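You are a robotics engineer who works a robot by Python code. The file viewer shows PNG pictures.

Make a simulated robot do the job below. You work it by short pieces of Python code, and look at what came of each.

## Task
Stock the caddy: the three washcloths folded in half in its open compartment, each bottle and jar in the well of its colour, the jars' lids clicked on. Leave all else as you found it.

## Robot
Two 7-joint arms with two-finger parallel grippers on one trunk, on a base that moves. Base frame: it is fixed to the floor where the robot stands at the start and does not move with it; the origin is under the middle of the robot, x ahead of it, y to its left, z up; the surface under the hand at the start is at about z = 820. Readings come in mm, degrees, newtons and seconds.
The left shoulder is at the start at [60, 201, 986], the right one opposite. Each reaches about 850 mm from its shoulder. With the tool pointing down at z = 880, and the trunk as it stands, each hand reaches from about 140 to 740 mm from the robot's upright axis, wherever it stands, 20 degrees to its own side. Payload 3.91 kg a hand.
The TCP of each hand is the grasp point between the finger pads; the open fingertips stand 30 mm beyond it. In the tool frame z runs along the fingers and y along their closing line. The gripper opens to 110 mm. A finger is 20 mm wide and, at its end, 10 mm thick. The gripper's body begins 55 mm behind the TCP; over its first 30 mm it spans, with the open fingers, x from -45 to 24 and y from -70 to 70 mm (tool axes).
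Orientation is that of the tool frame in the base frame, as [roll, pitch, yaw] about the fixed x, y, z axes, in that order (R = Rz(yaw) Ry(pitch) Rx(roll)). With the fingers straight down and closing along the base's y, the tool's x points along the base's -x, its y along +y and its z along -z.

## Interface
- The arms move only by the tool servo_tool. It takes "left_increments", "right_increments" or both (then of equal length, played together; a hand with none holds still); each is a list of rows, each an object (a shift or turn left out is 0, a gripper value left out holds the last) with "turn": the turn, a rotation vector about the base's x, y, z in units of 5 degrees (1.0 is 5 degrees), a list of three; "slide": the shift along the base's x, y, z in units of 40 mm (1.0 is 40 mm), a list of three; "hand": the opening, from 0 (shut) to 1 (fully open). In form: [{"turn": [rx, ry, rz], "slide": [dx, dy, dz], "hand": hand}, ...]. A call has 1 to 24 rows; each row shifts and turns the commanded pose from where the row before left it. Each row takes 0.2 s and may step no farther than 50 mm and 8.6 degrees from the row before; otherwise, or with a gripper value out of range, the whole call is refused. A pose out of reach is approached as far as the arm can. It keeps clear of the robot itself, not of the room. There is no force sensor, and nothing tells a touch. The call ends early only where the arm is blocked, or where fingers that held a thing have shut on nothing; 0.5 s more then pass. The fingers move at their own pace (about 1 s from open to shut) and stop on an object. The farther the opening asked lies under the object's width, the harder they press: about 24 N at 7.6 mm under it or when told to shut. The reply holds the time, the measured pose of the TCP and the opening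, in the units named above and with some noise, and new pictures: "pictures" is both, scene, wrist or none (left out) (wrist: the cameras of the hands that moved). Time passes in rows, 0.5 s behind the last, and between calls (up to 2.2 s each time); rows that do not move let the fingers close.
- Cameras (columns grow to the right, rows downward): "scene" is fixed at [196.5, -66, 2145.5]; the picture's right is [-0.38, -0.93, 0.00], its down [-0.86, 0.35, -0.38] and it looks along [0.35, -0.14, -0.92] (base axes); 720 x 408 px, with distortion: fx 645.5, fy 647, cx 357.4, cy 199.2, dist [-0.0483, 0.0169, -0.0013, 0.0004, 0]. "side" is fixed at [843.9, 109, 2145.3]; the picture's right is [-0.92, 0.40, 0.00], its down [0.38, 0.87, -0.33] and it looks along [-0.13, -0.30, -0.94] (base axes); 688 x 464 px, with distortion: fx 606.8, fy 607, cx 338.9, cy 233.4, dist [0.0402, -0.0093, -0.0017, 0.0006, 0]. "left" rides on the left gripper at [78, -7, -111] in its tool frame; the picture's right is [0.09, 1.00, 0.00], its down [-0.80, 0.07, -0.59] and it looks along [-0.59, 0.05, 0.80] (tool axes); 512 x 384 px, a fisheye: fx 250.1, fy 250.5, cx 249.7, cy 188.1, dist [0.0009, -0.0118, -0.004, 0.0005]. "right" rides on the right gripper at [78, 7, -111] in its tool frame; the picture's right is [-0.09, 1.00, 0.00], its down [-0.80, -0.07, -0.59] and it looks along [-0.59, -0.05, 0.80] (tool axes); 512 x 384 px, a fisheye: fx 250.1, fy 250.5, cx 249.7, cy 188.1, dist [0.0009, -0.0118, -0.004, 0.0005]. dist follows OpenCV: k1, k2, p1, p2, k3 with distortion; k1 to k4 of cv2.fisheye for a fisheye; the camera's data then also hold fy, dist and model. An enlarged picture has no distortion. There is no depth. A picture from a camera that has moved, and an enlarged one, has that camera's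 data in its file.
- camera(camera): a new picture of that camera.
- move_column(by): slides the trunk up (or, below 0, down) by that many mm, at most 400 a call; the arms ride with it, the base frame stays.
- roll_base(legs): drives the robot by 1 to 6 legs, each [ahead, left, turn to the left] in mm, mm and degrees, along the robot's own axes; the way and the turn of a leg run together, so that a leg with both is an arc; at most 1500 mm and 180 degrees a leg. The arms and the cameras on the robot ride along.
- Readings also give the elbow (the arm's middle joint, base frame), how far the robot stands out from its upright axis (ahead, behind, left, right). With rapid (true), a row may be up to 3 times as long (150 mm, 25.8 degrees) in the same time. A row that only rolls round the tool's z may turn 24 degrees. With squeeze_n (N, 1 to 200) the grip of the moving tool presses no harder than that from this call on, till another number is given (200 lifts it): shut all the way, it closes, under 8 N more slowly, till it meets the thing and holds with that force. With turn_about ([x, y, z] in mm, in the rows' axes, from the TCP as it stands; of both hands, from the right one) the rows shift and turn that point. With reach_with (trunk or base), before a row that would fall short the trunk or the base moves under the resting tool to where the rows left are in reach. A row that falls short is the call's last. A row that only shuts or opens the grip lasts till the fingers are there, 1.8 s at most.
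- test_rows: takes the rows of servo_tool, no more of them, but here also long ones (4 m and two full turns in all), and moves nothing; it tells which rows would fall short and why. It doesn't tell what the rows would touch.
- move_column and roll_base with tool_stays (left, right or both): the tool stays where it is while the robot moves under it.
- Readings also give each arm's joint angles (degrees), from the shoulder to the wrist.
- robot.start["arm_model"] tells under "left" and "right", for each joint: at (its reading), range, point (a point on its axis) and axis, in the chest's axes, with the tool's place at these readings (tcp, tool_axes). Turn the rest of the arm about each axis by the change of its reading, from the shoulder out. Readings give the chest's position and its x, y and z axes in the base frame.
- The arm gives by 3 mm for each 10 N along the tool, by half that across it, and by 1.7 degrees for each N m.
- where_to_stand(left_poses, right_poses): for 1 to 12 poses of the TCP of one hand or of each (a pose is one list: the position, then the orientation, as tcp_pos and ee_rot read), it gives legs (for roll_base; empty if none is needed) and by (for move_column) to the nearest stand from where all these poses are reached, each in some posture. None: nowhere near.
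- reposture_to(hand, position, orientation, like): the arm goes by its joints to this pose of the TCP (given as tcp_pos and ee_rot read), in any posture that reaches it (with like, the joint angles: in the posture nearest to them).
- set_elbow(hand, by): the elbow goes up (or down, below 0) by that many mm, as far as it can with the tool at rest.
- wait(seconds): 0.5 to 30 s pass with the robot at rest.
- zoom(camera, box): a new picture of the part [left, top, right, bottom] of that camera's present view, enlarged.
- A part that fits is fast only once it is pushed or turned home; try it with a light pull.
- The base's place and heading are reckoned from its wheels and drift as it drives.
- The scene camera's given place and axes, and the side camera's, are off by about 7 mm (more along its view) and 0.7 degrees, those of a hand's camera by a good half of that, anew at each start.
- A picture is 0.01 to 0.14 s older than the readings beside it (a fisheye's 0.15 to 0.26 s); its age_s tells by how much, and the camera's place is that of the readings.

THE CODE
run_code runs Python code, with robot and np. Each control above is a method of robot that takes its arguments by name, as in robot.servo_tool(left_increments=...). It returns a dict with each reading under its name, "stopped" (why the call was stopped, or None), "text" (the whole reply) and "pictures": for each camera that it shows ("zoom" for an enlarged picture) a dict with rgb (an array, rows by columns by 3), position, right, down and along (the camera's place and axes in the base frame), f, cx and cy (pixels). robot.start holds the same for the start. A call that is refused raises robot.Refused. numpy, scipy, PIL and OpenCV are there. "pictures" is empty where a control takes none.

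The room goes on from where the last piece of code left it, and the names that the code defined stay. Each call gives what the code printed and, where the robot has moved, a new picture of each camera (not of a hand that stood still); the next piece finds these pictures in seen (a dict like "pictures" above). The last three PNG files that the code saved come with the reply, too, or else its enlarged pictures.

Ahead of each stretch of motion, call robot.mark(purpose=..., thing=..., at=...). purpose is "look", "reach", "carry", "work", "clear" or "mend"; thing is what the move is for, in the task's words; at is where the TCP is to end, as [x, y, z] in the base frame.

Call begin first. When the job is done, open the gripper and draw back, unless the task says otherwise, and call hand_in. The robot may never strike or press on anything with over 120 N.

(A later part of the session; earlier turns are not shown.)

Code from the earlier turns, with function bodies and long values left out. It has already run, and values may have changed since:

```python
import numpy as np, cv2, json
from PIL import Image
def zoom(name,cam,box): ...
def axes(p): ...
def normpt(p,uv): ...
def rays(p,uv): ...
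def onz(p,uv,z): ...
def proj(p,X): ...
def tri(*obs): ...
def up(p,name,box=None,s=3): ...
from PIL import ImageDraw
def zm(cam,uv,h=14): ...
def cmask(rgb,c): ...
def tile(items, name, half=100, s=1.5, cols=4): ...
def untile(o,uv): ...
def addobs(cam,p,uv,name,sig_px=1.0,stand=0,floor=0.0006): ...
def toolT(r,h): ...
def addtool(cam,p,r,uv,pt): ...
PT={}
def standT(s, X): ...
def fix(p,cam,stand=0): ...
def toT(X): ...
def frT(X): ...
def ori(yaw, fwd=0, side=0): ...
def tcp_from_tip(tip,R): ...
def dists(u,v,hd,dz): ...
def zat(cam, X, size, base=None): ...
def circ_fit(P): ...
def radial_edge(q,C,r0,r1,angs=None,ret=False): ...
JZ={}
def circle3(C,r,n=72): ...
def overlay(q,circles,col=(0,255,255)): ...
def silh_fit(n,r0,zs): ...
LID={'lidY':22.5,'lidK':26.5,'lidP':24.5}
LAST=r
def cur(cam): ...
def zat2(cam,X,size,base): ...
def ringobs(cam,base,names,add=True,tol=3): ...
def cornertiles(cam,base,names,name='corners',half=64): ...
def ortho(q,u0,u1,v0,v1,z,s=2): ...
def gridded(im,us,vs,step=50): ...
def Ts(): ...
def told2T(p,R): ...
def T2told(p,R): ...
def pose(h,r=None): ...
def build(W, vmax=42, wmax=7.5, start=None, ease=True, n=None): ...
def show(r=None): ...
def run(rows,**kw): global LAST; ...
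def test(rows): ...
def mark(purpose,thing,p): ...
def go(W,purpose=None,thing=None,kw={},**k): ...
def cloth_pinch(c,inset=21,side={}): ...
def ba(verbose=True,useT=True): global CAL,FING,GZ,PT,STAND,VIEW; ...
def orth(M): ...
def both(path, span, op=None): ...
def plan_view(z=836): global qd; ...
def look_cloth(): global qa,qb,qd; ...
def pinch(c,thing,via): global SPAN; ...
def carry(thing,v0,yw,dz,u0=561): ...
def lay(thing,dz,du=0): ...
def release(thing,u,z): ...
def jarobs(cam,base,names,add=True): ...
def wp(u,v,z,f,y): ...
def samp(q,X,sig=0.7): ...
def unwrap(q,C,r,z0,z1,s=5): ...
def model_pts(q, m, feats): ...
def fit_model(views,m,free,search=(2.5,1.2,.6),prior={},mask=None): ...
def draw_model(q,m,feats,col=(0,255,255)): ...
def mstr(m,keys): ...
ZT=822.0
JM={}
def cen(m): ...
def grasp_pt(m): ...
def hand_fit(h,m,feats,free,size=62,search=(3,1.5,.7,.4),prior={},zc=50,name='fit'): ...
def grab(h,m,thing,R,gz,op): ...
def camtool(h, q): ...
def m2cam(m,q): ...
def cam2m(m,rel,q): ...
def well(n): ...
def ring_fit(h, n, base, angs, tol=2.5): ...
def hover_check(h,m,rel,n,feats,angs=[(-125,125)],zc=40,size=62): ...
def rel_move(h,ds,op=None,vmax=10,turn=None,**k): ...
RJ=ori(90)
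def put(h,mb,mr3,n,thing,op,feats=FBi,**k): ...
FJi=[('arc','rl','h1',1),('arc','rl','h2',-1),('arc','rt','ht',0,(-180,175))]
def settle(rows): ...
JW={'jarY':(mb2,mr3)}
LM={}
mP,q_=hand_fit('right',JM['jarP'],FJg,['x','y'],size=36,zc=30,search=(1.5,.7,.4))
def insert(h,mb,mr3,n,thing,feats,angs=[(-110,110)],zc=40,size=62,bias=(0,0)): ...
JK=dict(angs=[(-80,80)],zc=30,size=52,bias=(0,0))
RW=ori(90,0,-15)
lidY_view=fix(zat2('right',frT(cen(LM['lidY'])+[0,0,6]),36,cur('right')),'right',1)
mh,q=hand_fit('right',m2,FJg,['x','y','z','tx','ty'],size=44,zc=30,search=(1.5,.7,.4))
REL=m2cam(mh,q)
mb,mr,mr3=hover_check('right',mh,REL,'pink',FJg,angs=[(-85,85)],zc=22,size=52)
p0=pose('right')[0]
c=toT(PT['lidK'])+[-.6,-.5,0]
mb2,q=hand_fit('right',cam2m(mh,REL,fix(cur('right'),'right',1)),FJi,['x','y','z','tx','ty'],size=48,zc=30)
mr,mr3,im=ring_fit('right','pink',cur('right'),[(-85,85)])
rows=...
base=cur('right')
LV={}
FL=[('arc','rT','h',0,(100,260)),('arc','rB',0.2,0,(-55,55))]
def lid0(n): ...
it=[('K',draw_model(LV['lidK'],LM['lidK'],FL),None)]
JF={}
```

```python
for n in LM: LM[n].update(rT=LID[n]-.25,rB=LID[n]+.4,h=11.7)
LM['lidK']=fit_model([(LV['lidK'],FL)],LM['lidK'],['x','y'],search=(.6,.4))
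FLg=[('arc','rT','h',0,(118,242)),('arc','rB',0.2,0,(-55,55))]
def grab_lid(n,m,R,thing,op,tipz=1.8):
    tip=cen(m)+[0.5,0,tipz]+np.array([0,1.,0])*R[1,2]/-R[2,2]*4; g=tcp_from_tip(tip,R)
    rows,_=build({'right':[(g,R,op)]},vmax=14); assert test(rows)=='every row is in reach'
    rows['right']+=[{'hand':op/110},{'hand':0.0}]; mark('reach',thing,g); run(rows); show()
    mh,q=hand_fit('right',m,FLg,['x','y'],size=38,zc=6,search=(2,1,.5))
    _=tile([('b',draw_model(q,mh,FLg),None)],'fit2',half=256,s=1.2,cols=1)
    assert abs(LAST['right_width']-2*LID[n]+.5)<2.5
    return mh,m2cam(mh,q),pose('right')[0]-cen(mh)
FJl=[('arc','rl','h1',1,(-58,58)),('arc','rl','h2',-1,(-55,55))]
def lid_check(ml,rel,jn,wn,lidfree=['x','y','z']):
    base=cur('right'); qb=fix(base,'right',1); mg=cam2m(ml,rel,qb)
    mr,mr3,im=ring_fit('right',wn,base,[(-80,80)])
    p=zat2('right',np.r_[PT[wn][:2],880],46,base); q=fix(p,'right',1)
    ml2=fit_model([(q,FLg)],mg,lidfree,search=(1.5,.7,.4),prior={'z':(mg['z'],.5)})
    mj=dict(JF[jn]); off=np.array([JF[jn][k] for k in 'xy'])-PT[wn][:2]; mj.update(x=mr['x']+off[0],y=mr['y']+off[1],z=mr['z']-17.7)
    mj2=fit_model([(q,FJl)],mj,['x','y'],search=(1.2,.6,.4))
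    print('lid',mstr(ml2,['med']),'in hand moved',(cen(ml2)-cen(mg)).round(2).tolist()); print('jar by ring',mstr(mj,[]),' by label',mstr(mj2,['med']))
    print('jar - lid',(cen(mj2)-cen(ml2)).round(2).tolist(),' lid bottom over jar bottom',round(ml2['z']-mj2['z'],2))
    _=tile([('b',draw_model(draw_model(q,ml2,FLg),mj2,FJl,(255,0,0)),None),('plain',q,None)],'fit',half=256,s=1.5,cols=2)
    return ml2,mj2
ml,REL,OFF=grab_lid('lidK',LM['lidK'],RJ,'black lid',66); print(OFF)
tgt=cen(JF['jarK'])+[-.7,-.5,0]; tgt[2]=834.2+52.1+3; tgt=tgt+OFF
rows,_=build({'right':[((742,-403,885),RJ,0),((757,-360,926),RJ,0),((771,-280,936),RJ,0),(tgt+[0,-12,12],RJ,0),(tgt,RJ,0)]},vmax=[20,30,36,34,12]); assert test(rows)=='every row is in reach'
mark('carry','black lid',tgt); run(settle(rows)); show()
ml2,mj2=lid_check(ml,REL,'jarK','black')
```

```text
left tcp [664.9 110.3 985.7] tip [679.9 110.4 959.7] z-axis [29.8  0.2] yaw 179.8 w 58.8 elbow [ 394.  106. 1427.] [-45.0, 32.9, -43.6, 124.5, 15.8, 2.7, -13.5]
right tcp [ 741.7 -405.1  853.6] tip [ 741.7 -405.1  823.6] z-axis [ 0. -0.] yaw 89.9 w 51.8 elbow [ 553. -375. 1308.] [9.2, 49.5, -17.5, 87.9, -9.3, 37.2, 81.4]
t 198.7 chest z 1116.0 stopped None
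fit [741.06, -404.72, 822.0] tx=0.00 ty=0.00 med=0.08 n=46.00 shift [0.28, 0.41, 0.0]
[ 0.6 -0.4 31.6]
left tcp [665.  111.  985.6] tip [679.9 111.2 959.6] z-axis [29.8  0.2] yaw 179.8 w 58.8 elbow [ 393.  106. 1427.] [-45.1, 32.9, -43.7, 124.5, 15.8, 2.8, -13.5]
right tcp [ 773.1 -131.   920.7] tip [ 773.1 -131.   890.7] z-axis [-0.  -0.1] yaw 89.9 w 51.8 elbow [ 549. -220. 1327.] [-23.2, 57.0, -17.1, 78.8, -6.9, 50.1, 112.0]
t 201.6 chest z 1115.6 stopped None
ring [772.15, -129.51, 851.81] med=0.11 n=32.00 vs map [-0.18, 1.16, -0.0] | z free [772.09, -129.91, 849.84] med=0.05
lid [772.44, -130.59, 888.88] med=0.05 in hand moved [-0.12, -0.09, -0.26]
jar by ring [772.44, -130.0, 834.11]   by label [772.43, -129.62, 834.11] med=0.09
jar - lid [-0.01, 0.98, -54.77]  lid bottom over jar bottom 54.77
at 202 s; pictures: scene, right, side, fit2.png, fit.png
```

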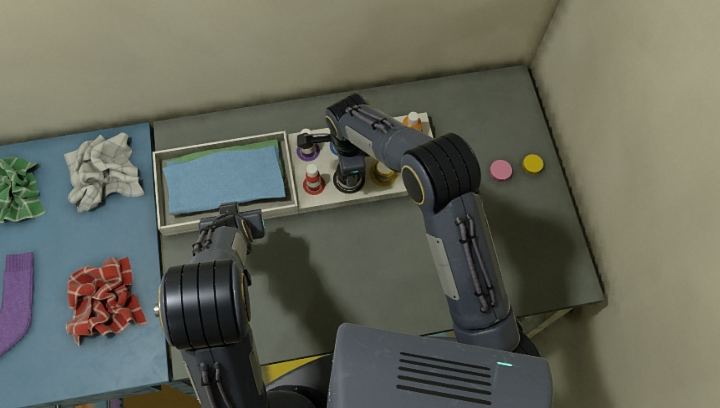

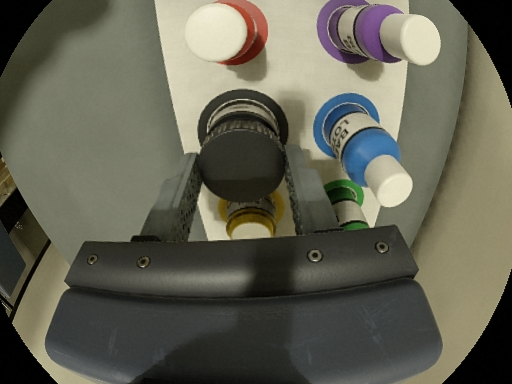

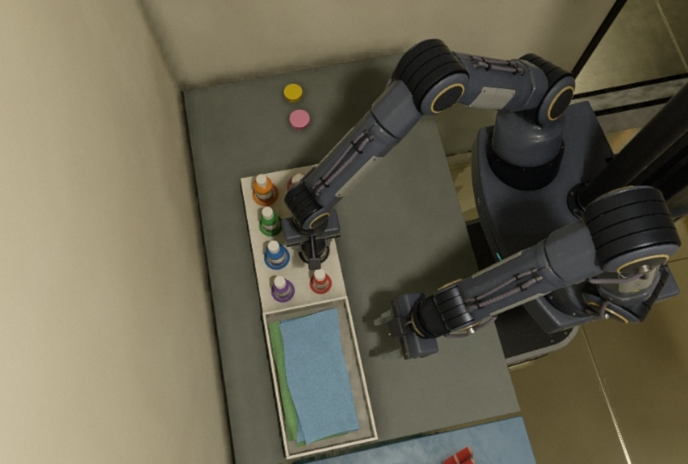

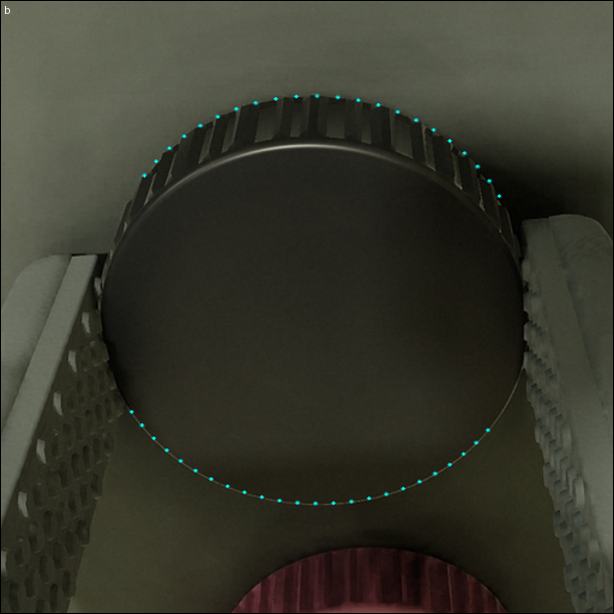

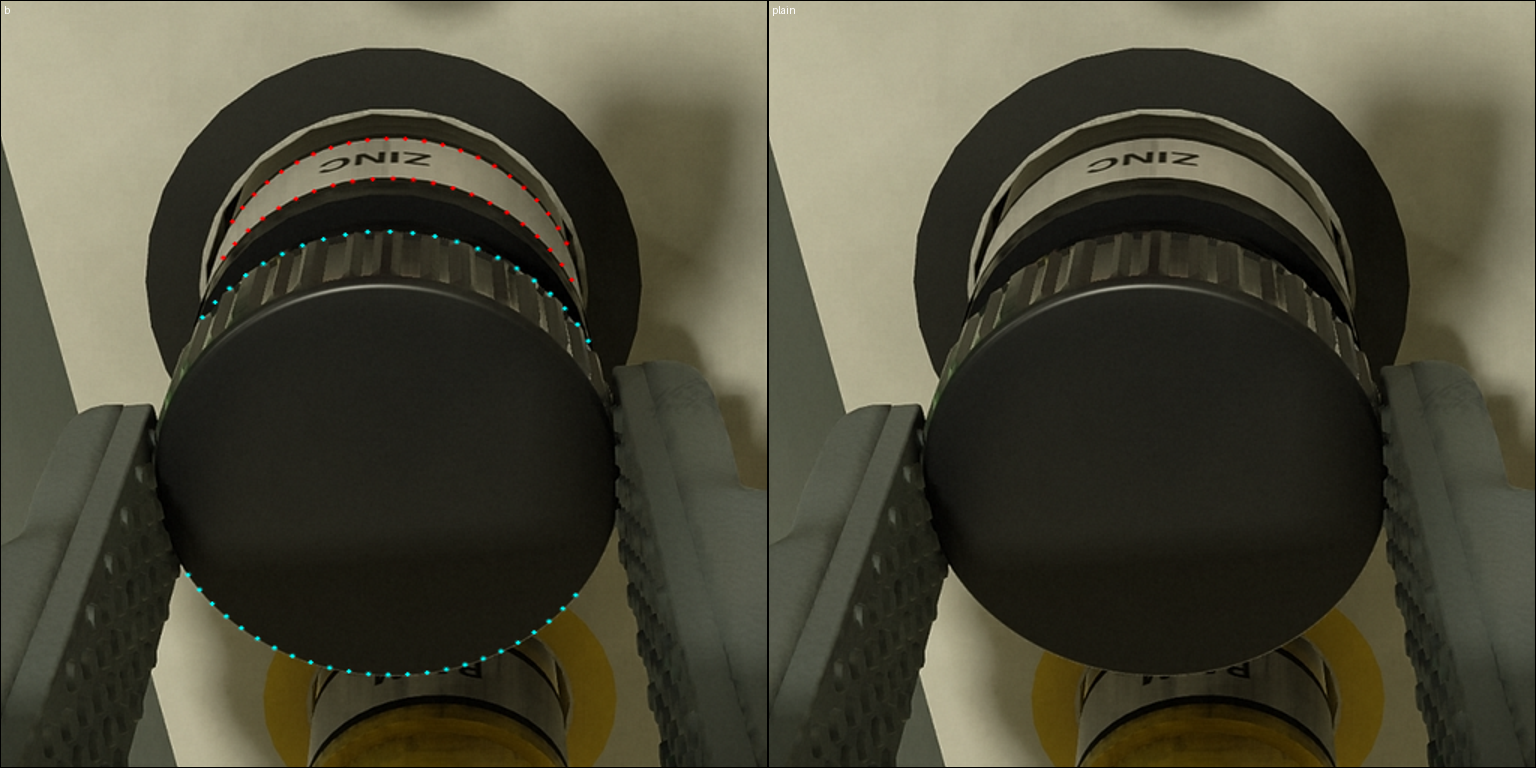

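```python
def press(h,ds,vmax=4,**k):
    global ZC
    rows=rel_move(h,ds,vmax=vmax,**k); run(settle(rows)); ZC+=ds[-1][2]; z=pose(h)[0][2]; print('cmd z',round(ZC,1),'is',round(z,1),'give',round(z-ZC,1),'~N',round((z-ZC)/.3,1),'w',LAST[h+'_width'],'tilt',np.degrees(np.arcsin(pose(h)[1][:2,2])))
ZC=pose('right')[0][2]; mark('work','black lid',pose('right')[0]-[0,0,11])
press('right',[[0,.6,-1.5],[0,.6,-11]]); ml2,mj2=lid_check(ml,REL,'jarK','black')
press('right',[[0,0,-6]]); ml2,mj2=lid_check(ml,REL,'jarK','black')
```

```text
cmd z 909.7 is 912.4 give 2.7 ~N 9.0 w 51.8 tilt [-0.  -0.1]
ring [771.88, -131.28, 851.81] med=0.06 n=32.00 vs map [-0.46, -0.61, -0.0] | z free [771.9, -131.13, 852.48] med=0.05
lid [772.34, -127.81, 883.85] med=0.12 in hand moved [0.23, 2.61, 2.81]
jar by ring [772.17, -131.77, 834.11]   by label [772.04, -131.14, 834.11] med=0.03
jar - lid [-0.31, -3.33, -49.74]  lid bottom over jar bottom 49.74
cmd z 903.7 is 911.3 give 7.6 ~N 25.3 w 51.8 tilt [-0.1 -0.2]
ring [771.83, -131.44, 851.81] med=0.05 n=32.00 vs map [-0.5, -0.77, -0.0] | z free [771.85, -131.33, 852.32] med=0.05
lid [772.58, -128.11, 882.89] med=0.19 in hand moved [0.32, 2.66, 2.97]
jar by ring [772.12, -131.93, 834.11]   by label [772.2, -131.04, 834.11] med=0.03
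jar - lid [-0.38, -2.93, -48.78]  lid bottom over jar bottom 48.78
at 203 s; pictures: scene, right, side, fit.png
```

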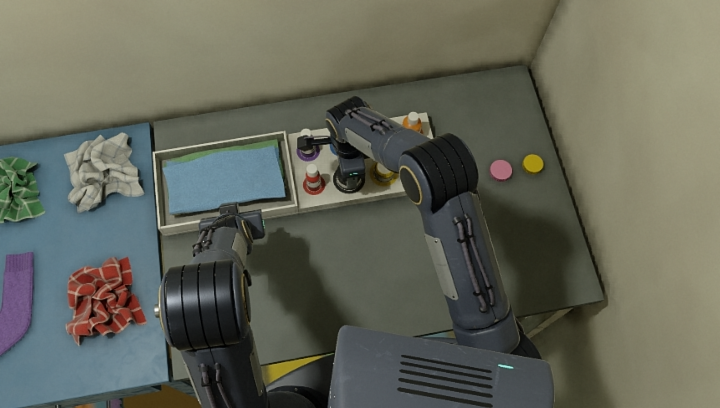

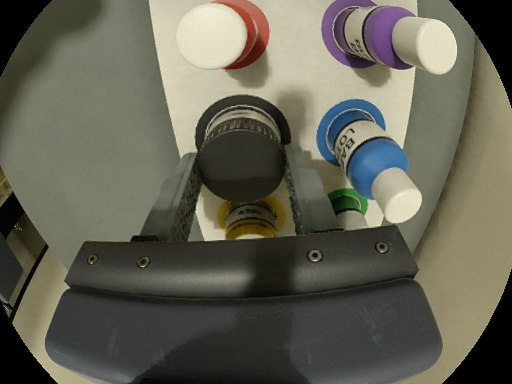

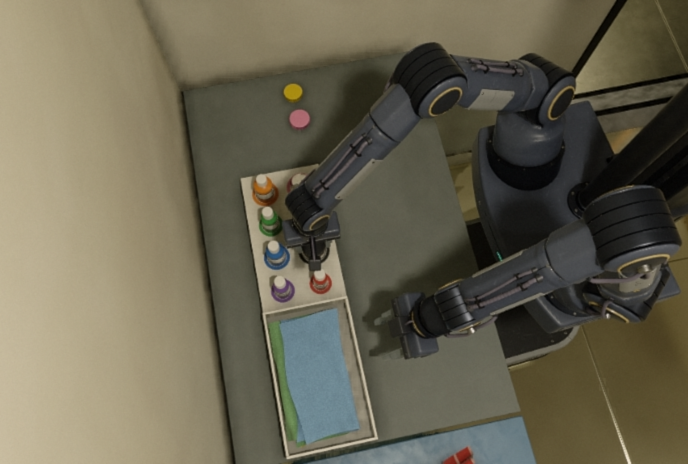

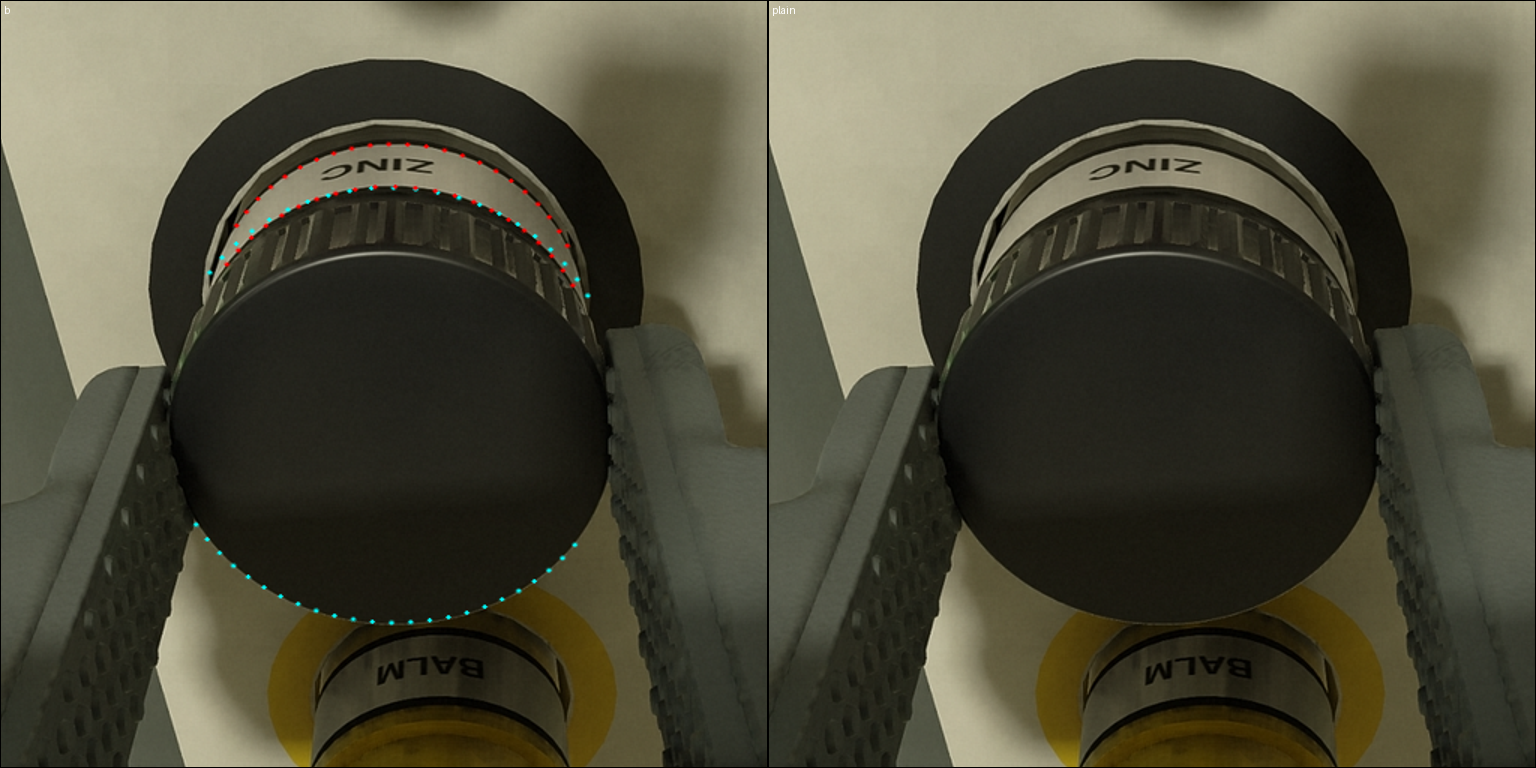

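```python
lb=cur('left'); it=[]
for n,wn in(('jarK','black'),('jarY','yellow'),('jarP','pink')):
    uv=proj(fix(lb,'left',1),np.r_[PT[wn][:2],875]); print(uv)
# side profile of the pink jar, from the picture on the way in
def profile(q,m,s=14):
    C=np.array([m['x'],m['y'],m['z']]); d=q['position'][:2]-C[:2]; d/=np.linalg.norm(d); t=np.array([-d[1],d[0]])
    z=np.arange(62,30,-1/s); a=np.radians(np.linspace(-30,30,200))+np.arctan2(d[1],d[0]); A,Zz=np.meshgrid(a,z); r=m['r']
    im=Image.fromarray(np.clip(samp(q,np.stack([C[0]+r*np.cos(A),C[1]+r*np.sin(A),C[2]+Zz],-1))*1.5,0,255).astype(np.uint8)); dr=ImageDraw.Draw(im)
    for zz in range(32,62,2): y=(62-zz)*s; dr.line([0,y,10,y],fill=(0,255,255)); dr.text((12,y-5),str(zz),fill=(0,255,255))
    return im
ims=[profile(q_,mP),profile(fix(JZ['scene','jarY'],'scene'),JM['jarY']),profile(fix(JZ['scene','jarP'],'scene'),JM['jarP'])]
base=cur('right'); qq=fix(zat2('right',np.r_[PT['black'][:2],880]+frT([0,22,0]),22,base),'right',1); mj2['r']=26; ims.append(profile(qq,mj2))
M=Image.new('RGB',(200*len(ims),ims[0].height)); [M.paste(im,(200*i,0)) for i,im in enumerate(ims)]; M.save('prof.png')
uv=proj(fix(lb,'left',1),np.r_[PT['black'][:2],878]); a=robot.zoom(camera='left',box=[max(0,int(uv[0]-30)),int(uv[1]-30),int(uv[0]+30),int(uv[1]+30)])['pictures']['zoom']
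_=tile([('left cam',a,None),('right cam',qq,None)],'fit',half=256,s=1.4,cols=2)
```

```text
[ 69.2 129.7]
[ 34.1 131.8]
[  8.1 134.2]
at 203 s; pictures: prof.png, fit.png
```

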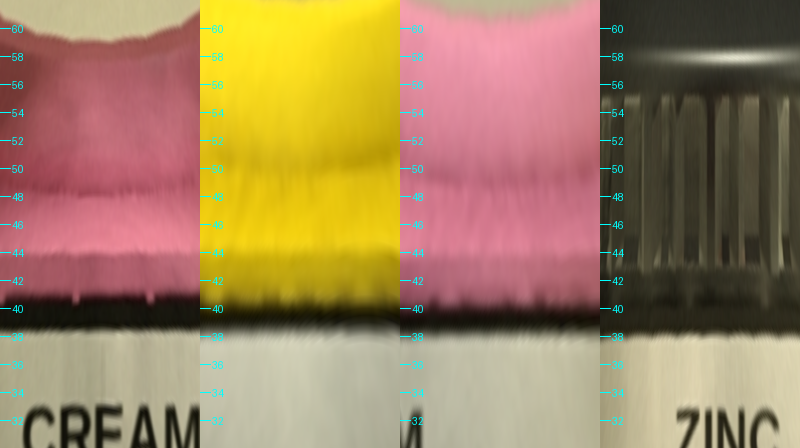

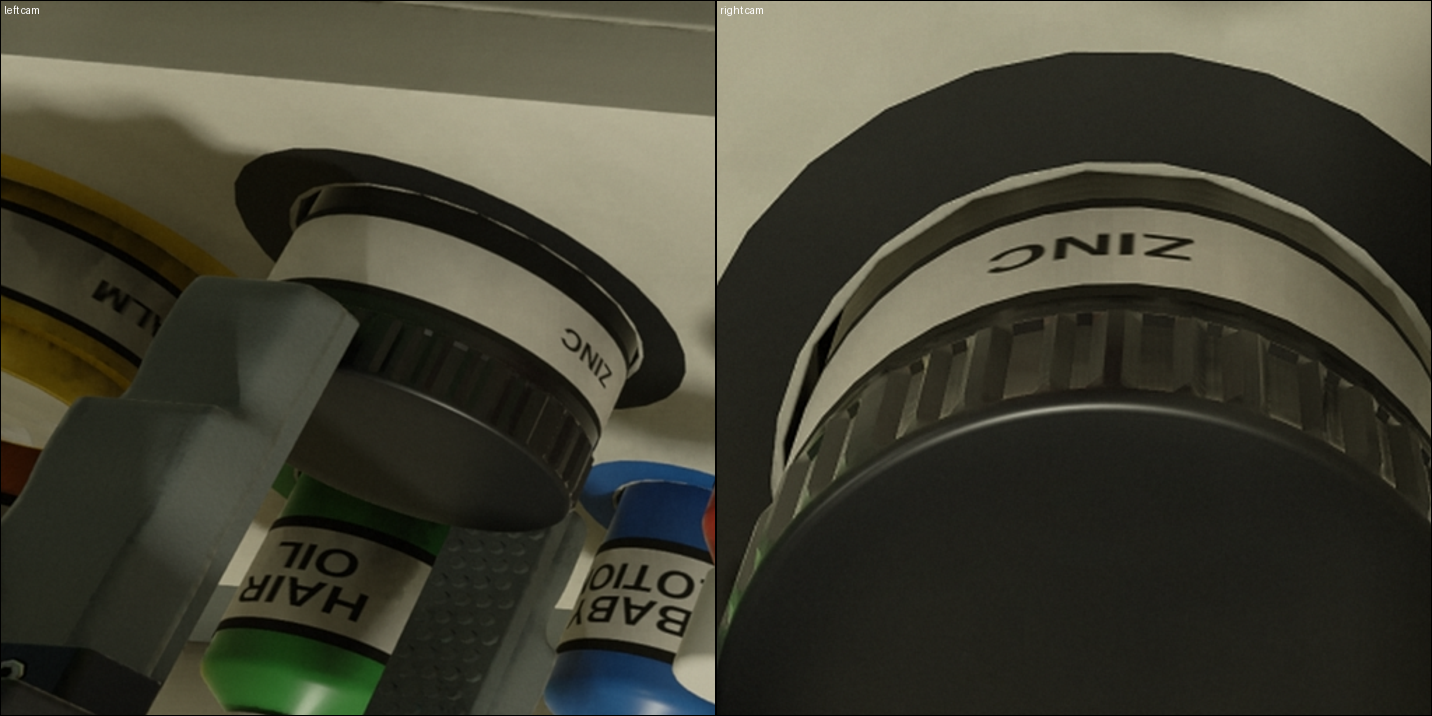

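```python
def joint_view(jn,wn,name='joint',cams=('left','right')):
    it=[];qs={}
    for cam in cams:
        base=cur(cam); C=np.r_[PT[wn][:2],876]
        uv=proj(fix(base,cam,1),C); h=26 if cam=='left' else 58
        q=fix(robot.zoom(camera=cam,box=[max(0,int(uv[0]-h)),int(uv[1]-h),int(uv[0]+h),int(uv[1]+h)])['pictures']['zoom'],cam,1); qs[cam]=q; it.append((cam,q,None))
    _=tile(it,name,half=256,s=1.4,cols=2); return qs
J25=joint_view('jarK','black','joint0')
press('right',[[0,0,-5]])
J40=joint_view('jarK','black')
```

```text
cmd z 898.7 is 911.1 give 12.4 ~N 41.3 w 51.8 tilt [-0.  -0.1]
at 204 s; pictures: scene, side, joint0.png, joint.png
```

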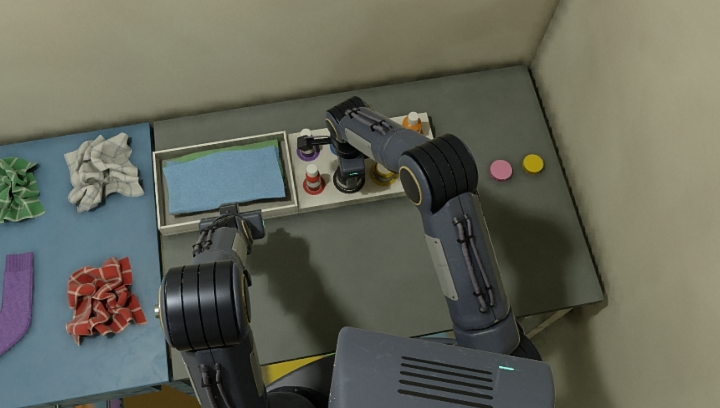

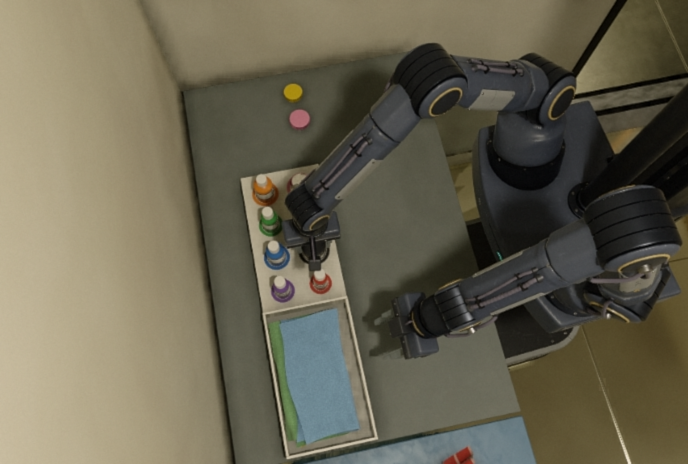

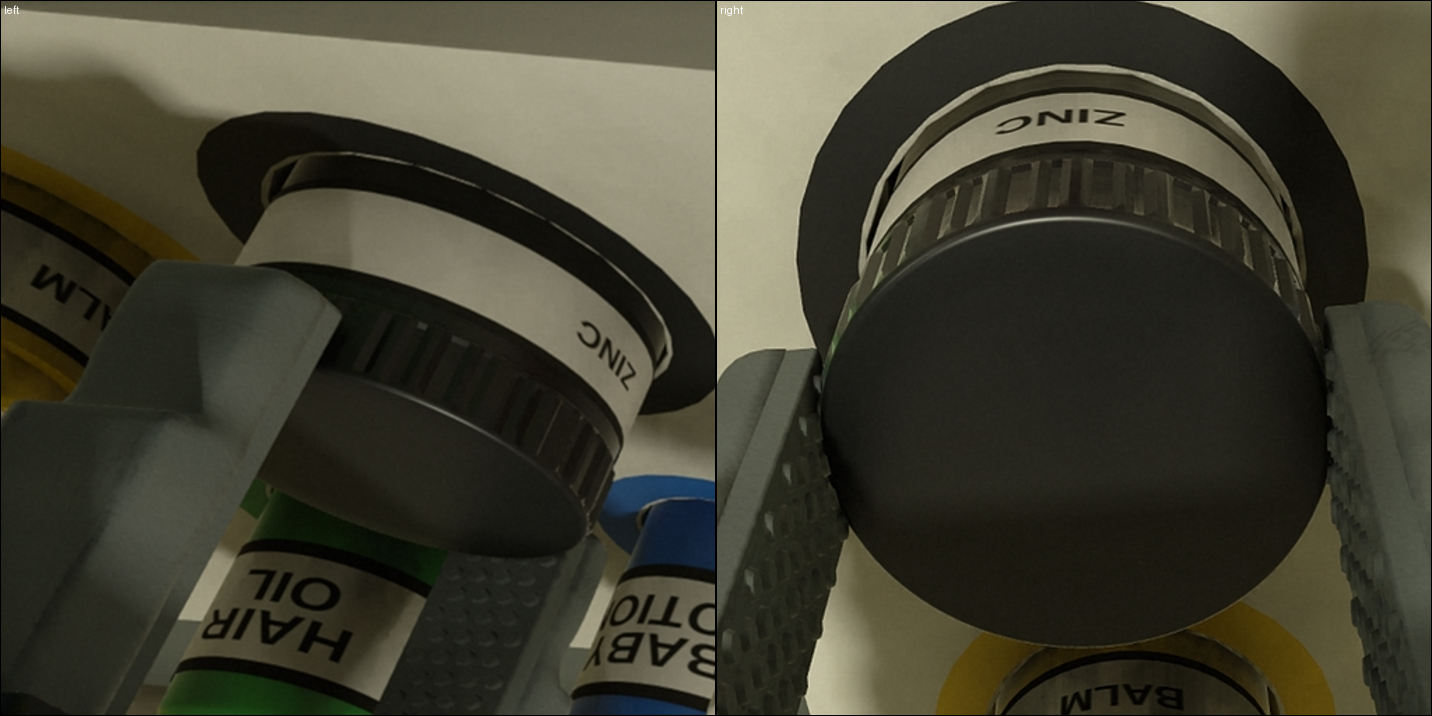

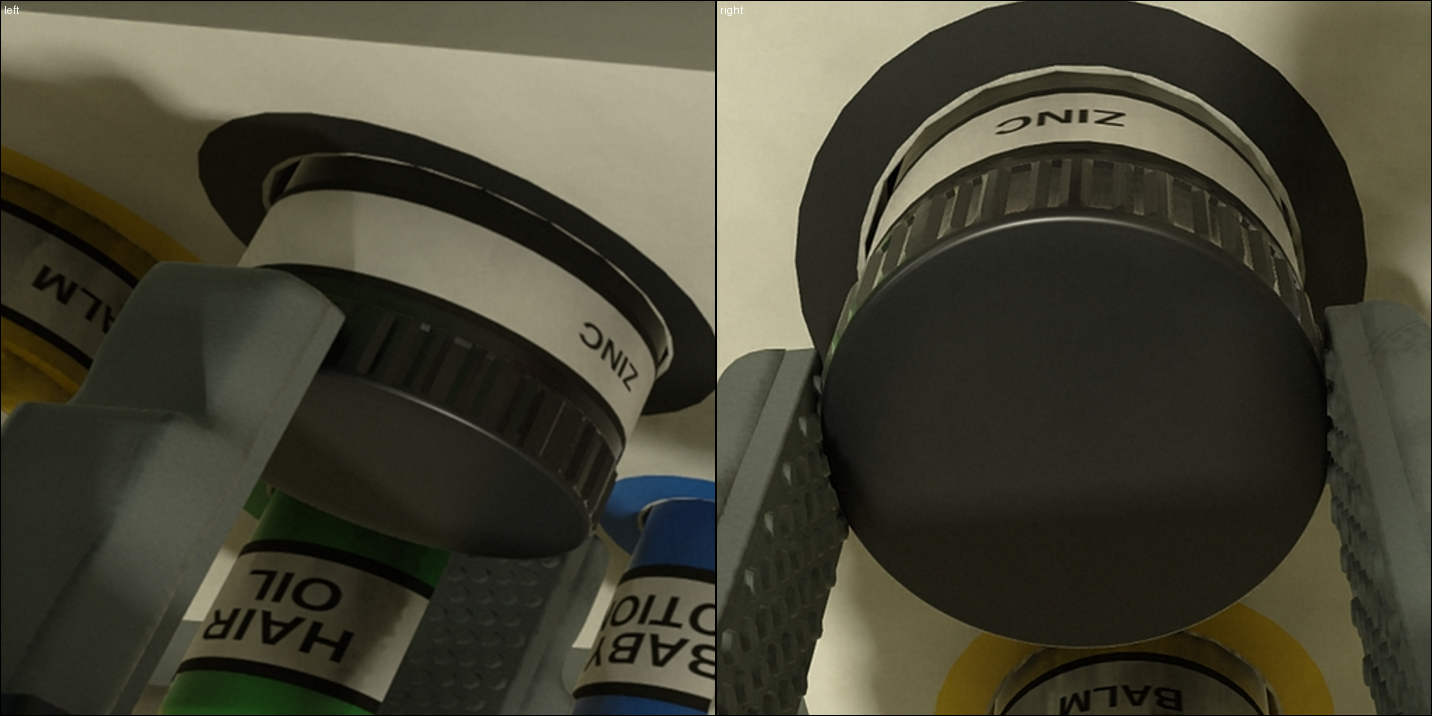

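```python
show()
print(ZC)
```

```text
left tcp [664.  110.8 985.9] tip [679.  111.  959.9] z-axis [29.9  0.2] yaw 179.8 w 58.8 elbow [ 395.  106. 1427.] [-44.7, 33.1, -43.4, 124.3, 15.8, 2.8, -13.5]
right tcp [ 773.  -130.8  911.1] tip [ 773.  -130.8  881.1] z-axis [-0.  -0.1] yaw 89.9 w 51.8 elbow [ 553. -217. 1320.] [-22.7, 58.5, -17.1, 78.2, -6.7, 49.3, 111.8]
t 204.1 chest z 1115.8 stopped None
898.7
at 204 s; pictures: none, as the robot has not moved
```

```python
q0=joint_view('jarK','black',name='j0')
mark('work','black jar lid',pose('right')[0]+[0,0,5])
press('right',[[0,0,18]],vmax=9)
q1=joint_view('jarK','black',name='j1')
```

```text
cmd z 916.7 is 916.8 give 0.1 ~N 0.3 w 51.8 tilt [-0.  -0.1]
at 205 s; pictures: scene, right, side, j0.png, j1.png
```

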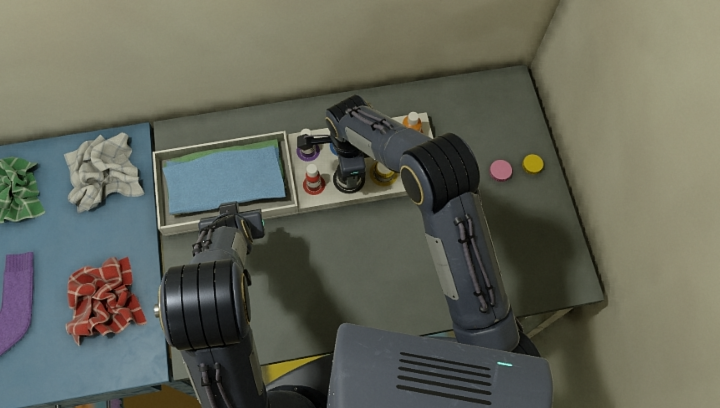

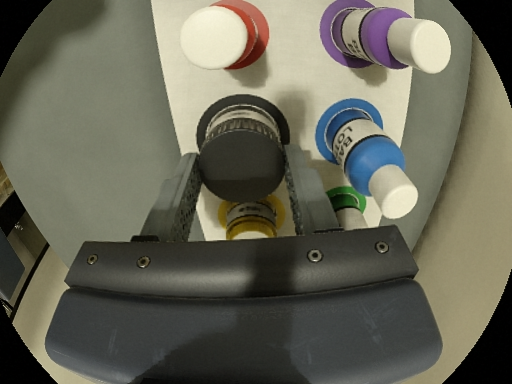

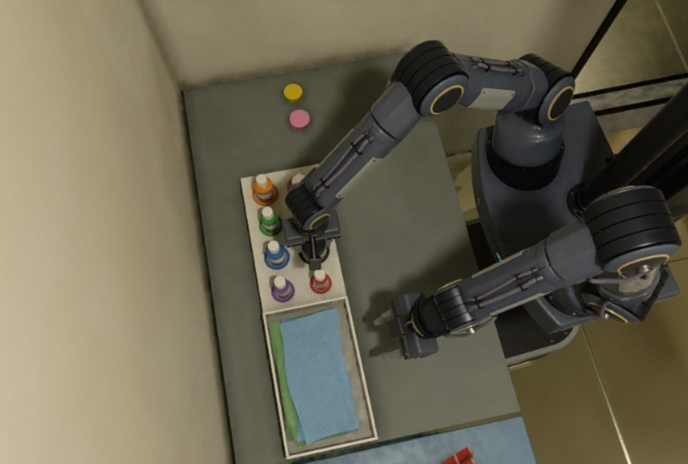

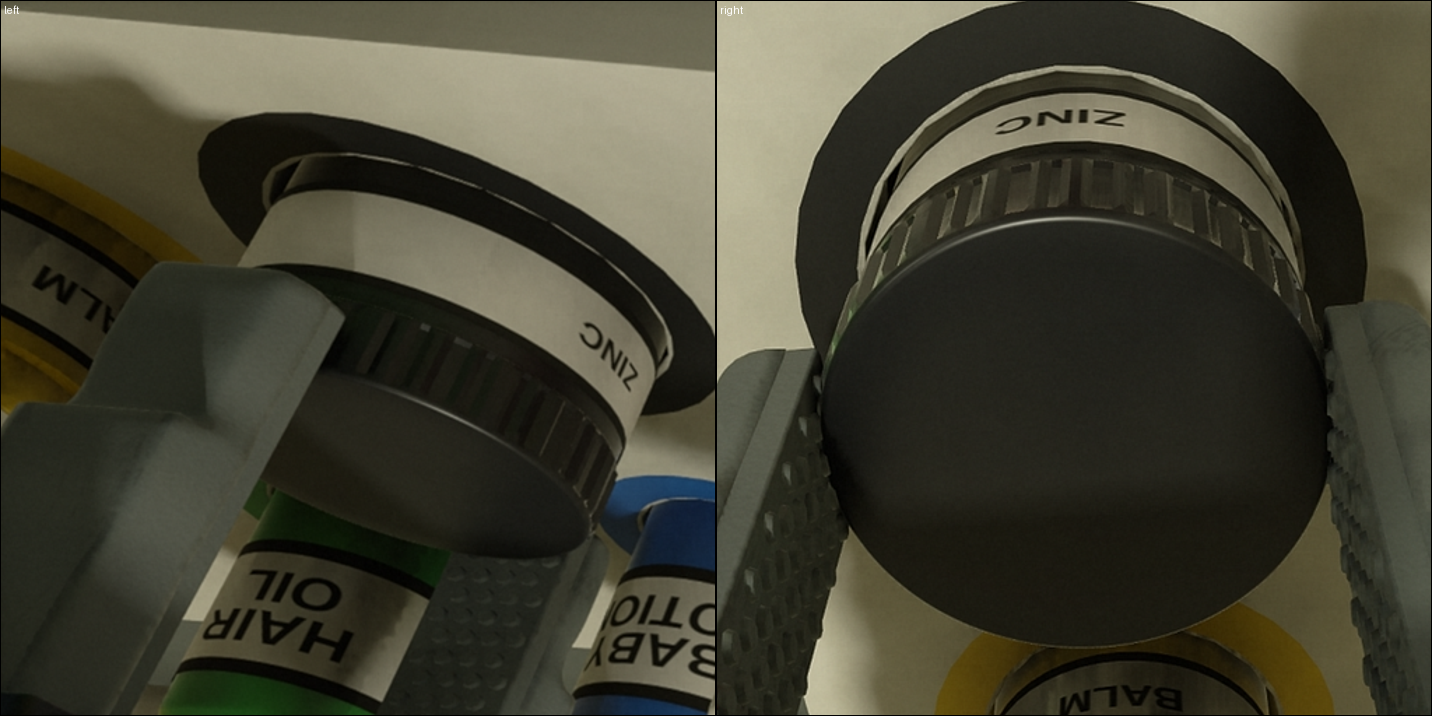

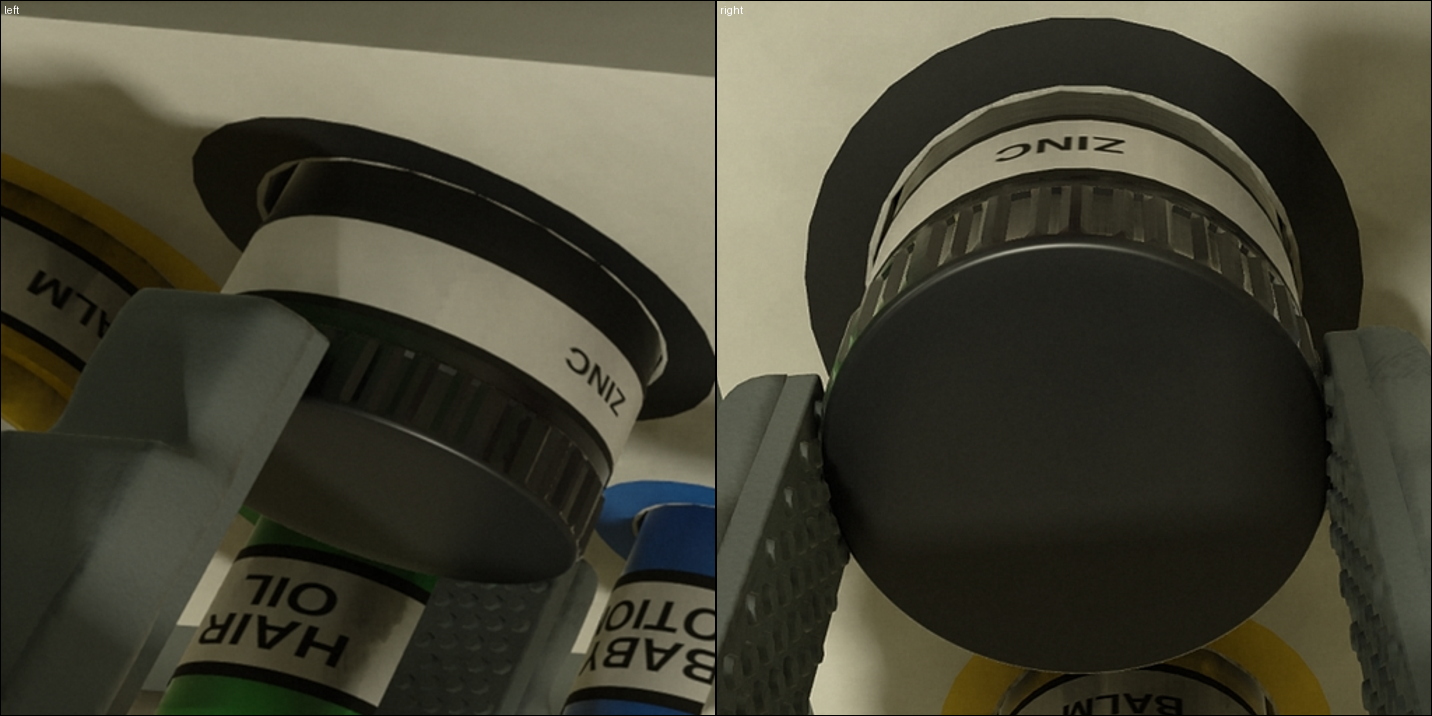

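```python
print(LM['lidP'],LM['lidY'],LID)
p,R=pose('right')
cP=cen(LM['lidP']); print(cP)
# set back + open
rows=rel_move('right',[[0,0,-5.6]],vmax=6)
rows['right']+=[{'slide':[0,0,0]},{'hand':64/110}]
mark('clear','black jar lid',p+[0,0,-5.6]); run(rows); show()
p,R=pose('right')
W={'right':[(p+[0,0,24],RJ,64),([766,-200,944],RJ,64),([748,-400,938],RJ,62),([cP[0]+.5,cP[1]+6,905],RJ,62),([cP[0]+.5,cP[1],885],RJ,62)]}
rows,paths=build(W,vmax=[20,38,44,36,20]); print(test(rows)); print(np.round(paths['right'][0],0))
```

```text
{'x': np.float64(627.1816555264722), 'y': np.float64(-618.4600904482571), 'z': 822.0, 'tx': 0.0, 'ty': 0.0, 'rT': 24.25, 'rB': 24.9, 'h': 11.7, 'med': 0.0349100059931475, 'n': 54} {'x': np.float64(614.3889009047809), 'y': np.float64(-694.0497758145731), 'z': 822.0, 'tx': 0.0, 'ty': 0.0, 'rT': 22.25, 'rB': 22.9, 'h': 11.7, 'med': 0.05291947898051724, 'n': 54} {'lidY': 22.5, 'lidK': 26.5, 'lidP': 24.5}
[ 741.9 -474.9  822. ]
left tcp [664.9 111.  985.7] tip [679.8 111.1 959.7] z-axis [29.8  0.2] yaw 179.8 w 58.8 elbow [ 393.  106. 1427.] [-45.2, 32.8, -43.7, 124.5, 15.8, 2.8, -13.5]
right tcp [ 772.9 -130.9  911.5] tip [ 772.9 -130.9  881.5] z-axis [-0.1 -0.1] yaw 90.0 w 63.8 elbow [ 552. -217. 1322.] [-22.9, 58.1, -17.3, 78.7, -6.6, 49.2, 111.8]
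t 206.3 chest z 1115.6 stopped None
every row is in reach
[[ 773. -131.  912.]
 [ 773. -131.  925.]
 [ 773. -135.  938.]
 [ 768. -175.  943.]
 [ 764. -218.  944.]
 [ 760. -262.  943.]
 [ 756. -307.  942.]
 [ 752. -352.  941.]
 [ 749. -392.  939.]
 [ 745. -430.  930.]
 [ 743. -463.  912.]
 [ 742. -474.  894.]
 [ 742. -475.  885.]]
at 206 s; pictures: scene, right, side
```

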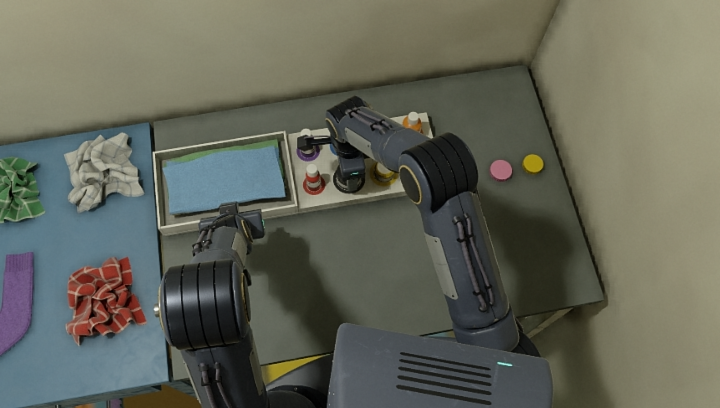

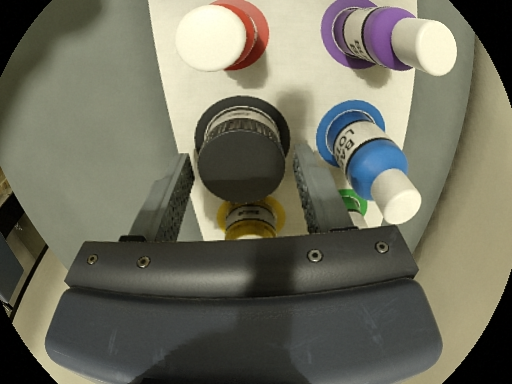

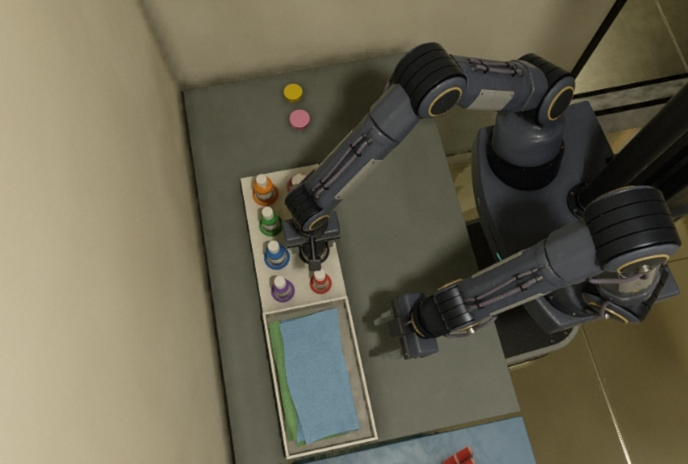

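```python
mark('reach','pink lid',[cP[0]+.5,cP[1],885]); run(settle(rows)); show()
m2,q=hand_fit('right',LM['lidP'],FL,['x','y'],size=40,zc=6,search=(3,1.5,.7,.4))
_=tile([('b',draw_model(q,m2,FL),None)],'fit',half=256,s=1.2,cols=1)
```

```text
left tcp [665.  110.1 985.7] tip [679.9 110.2 959.7] z-axis [29.8  0.2] yaw 179.7 w 58.8 elbow [ 393.  106. 1427.] [-45.2, 32.8, -43.7, 124.5, 15.8, 2.9, -13.5]
right tcp [ 742.  -475.3  883.8] tip [ 741.9 -475.3  853.8] z-axis [-0.2 -0. ] yaw 90.0 w 63.8 elbow [ 533. -409. 1314.] [16.7, 45.6, -16.4, 82.3, -8.8, 44.2, 72.7]
t 209.1 chest z 1115.3 stopped None
fit [741.12, -474.33, 822.0] tx=0.00 ty=0.00 med=0.38 n=50.00 shift [-0.74, 0.53, 0.0]
at 209 s; pictures: scene, right, side, fit.png
```

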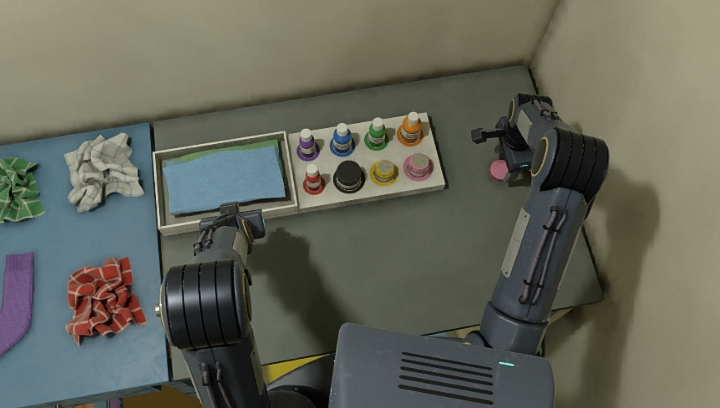

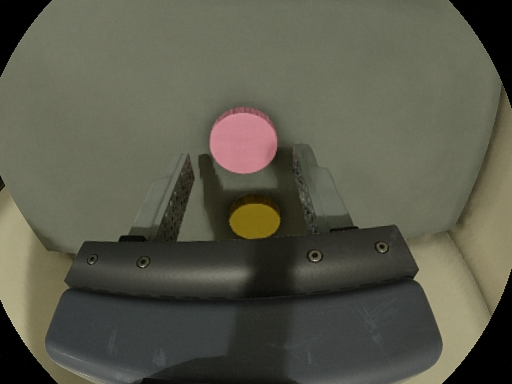

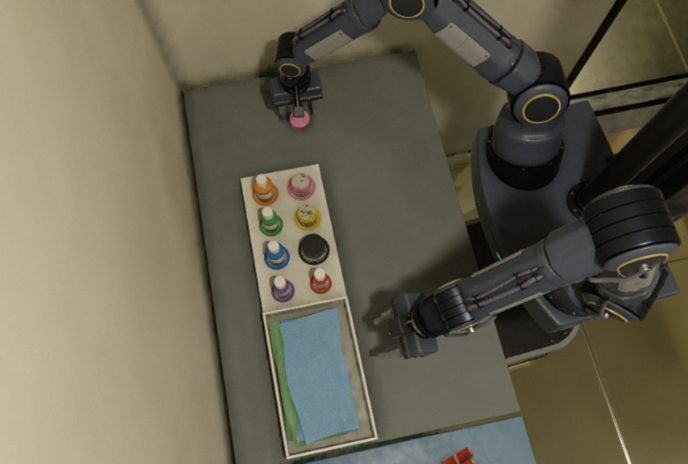

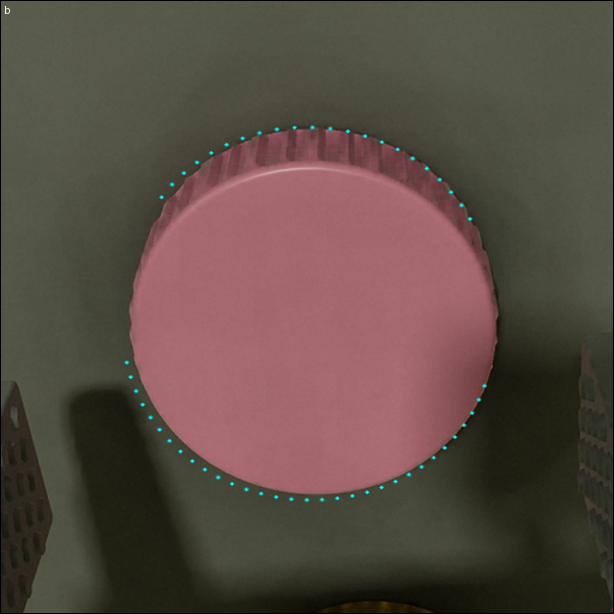

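```python
print(FL,FLg,LM['lidK'],ml)
m3=fit_model([(q,FL)],m2,['x','y','z'],search=(2,1,.5)); print(mstr(m3,['med','n']))
m4=fit_model([(q,FL)],m2,['x','y','rT','rB'],search=(2,1,.5)); print(mstr(m4,['rT','rB','med','n']))
_=tile([('z',draw_model(q,m3,FL),None),('r',draw_model(q,m4,FL),None)],'fit',half=256,s=1.2,cols=2)
print(JF['jarP'],JF['jarK'],JF['jarY'])
```

```text
[('arc', 'rT', 'h', 0, (100, 260)), ('arc', 'rB', 0.2, 0, (-55, 55))] [('arc', 'rT', 'h', 0, (118, 242)), ('arc', 'rB', 0.2, 0, (-55, 55))] {'x': np.float64(640.5907022851867), 'y': np.float64(-550.027065534231), 'z': 822.0, 'tx': 0.0, 'ty': 0.0, 'rT': 26.25, 'rB': 26.9, 'h': 11.7, 'med': 0.04343655281273862, 'n': 54} {'x': np.float64(640.948375645495), 'y': np.float64(-549.6818009701401), 'z': 822.0, 'tx': 0.0, 'ty': 0.0, 'rT': 26.25, 'rB': 26.9, 'h': 11.7, 'med': 0.07862064498699821, 'n': 46}
[741.58, -475.77, 818.35] med=0.04 n=54.00
[741.89, -473.75, 822.0] rT=23.86 rB=24.04 med=0.02 n=54.00
{'x': np.float64(695.8503078483607), 'y': np.float64(-441.0638720559111), 'z': np.float64(834.4013039660168), 'r': 24, 'rl': 24.3, 'rt': 18.45, 'h1': 23.9, 'h2': 39.0, 'ht': 52.1, 'med': 0.061121748499828626, 'n': 176, 'tx': 0.0, 'ty': 0.0} {'x': np.float64(728.590062691527), 'y': np.float64(-288.6197428186778), 'z': np.float64(833.8665310330941), 'r': 26, 'rl': 26.3, 'rt': 20.45, 'h1': 23.9, 'h2': 39.0, 'ht': 52.1, 'med': 0.05130885853110145, 'n': 176, 'tx': 0.0, 'ty': 0.0} {'x': np.float64(711.7352550486662), 'y': np.float64(-364.9596408611137), 'z': np.float64(833.9459368525711), 'r': 22, 'rl': 22.3, 'rt': 16.45, 'h1': 23.9, 'h2': 39.0, 'ht': 52.1, 'med': 0.07745927691499407, 'n': 176, 'tx': 0.0, 'ty': 0.0}
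at 209 s; pictures: fit.png
```

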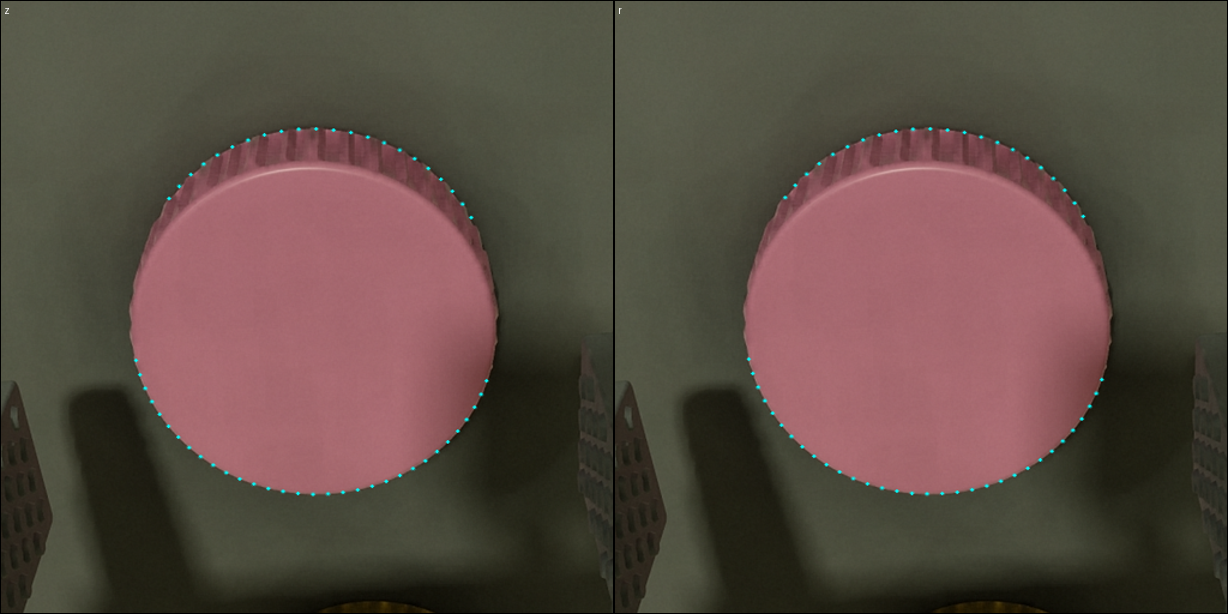

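```python
r=robot.camera(camera='right'); print({k:v for k,v in r.items() if k not in('pictures','text')}); print({k:v for k,v in r['pictures']['right'].items() if k!='rgb'})
m3,q=hand_fit('right',LM['lidP'],FL,['x','y','z'],size=40,zc=6,search=(3,1.5,.7,.4))
print(q['position'], pose('right')[0])
```

```text
{'stopped': None, 'taken': ''}
{'position': array([ 650.1, -543.7,  995.3]), 'right': array([ 1. , -0.3, -0. ]), 'down': array([-0.2, -0.8,  0.6]), 'along': array([-0.2, -0.6, -0.8]), 'f': 250.1, 'cx': 249.7, 'cy': 188.1, 'fy': 250.5, 'dist': array([ 0., -0., -0.,  0.]), 'model': 'fisheye', 'age_s': 0.191}
fit [741.58, -475.76, 818.36] tx=0.00 ty=0.00 med=0.04 n=54.00 shift [-0.28, -0.9, -3.64]
[ 655.2 -543.8  990.9] [ 742.  -475.3  883.8]
at 209 s; pictures: 711_zoom.png
```

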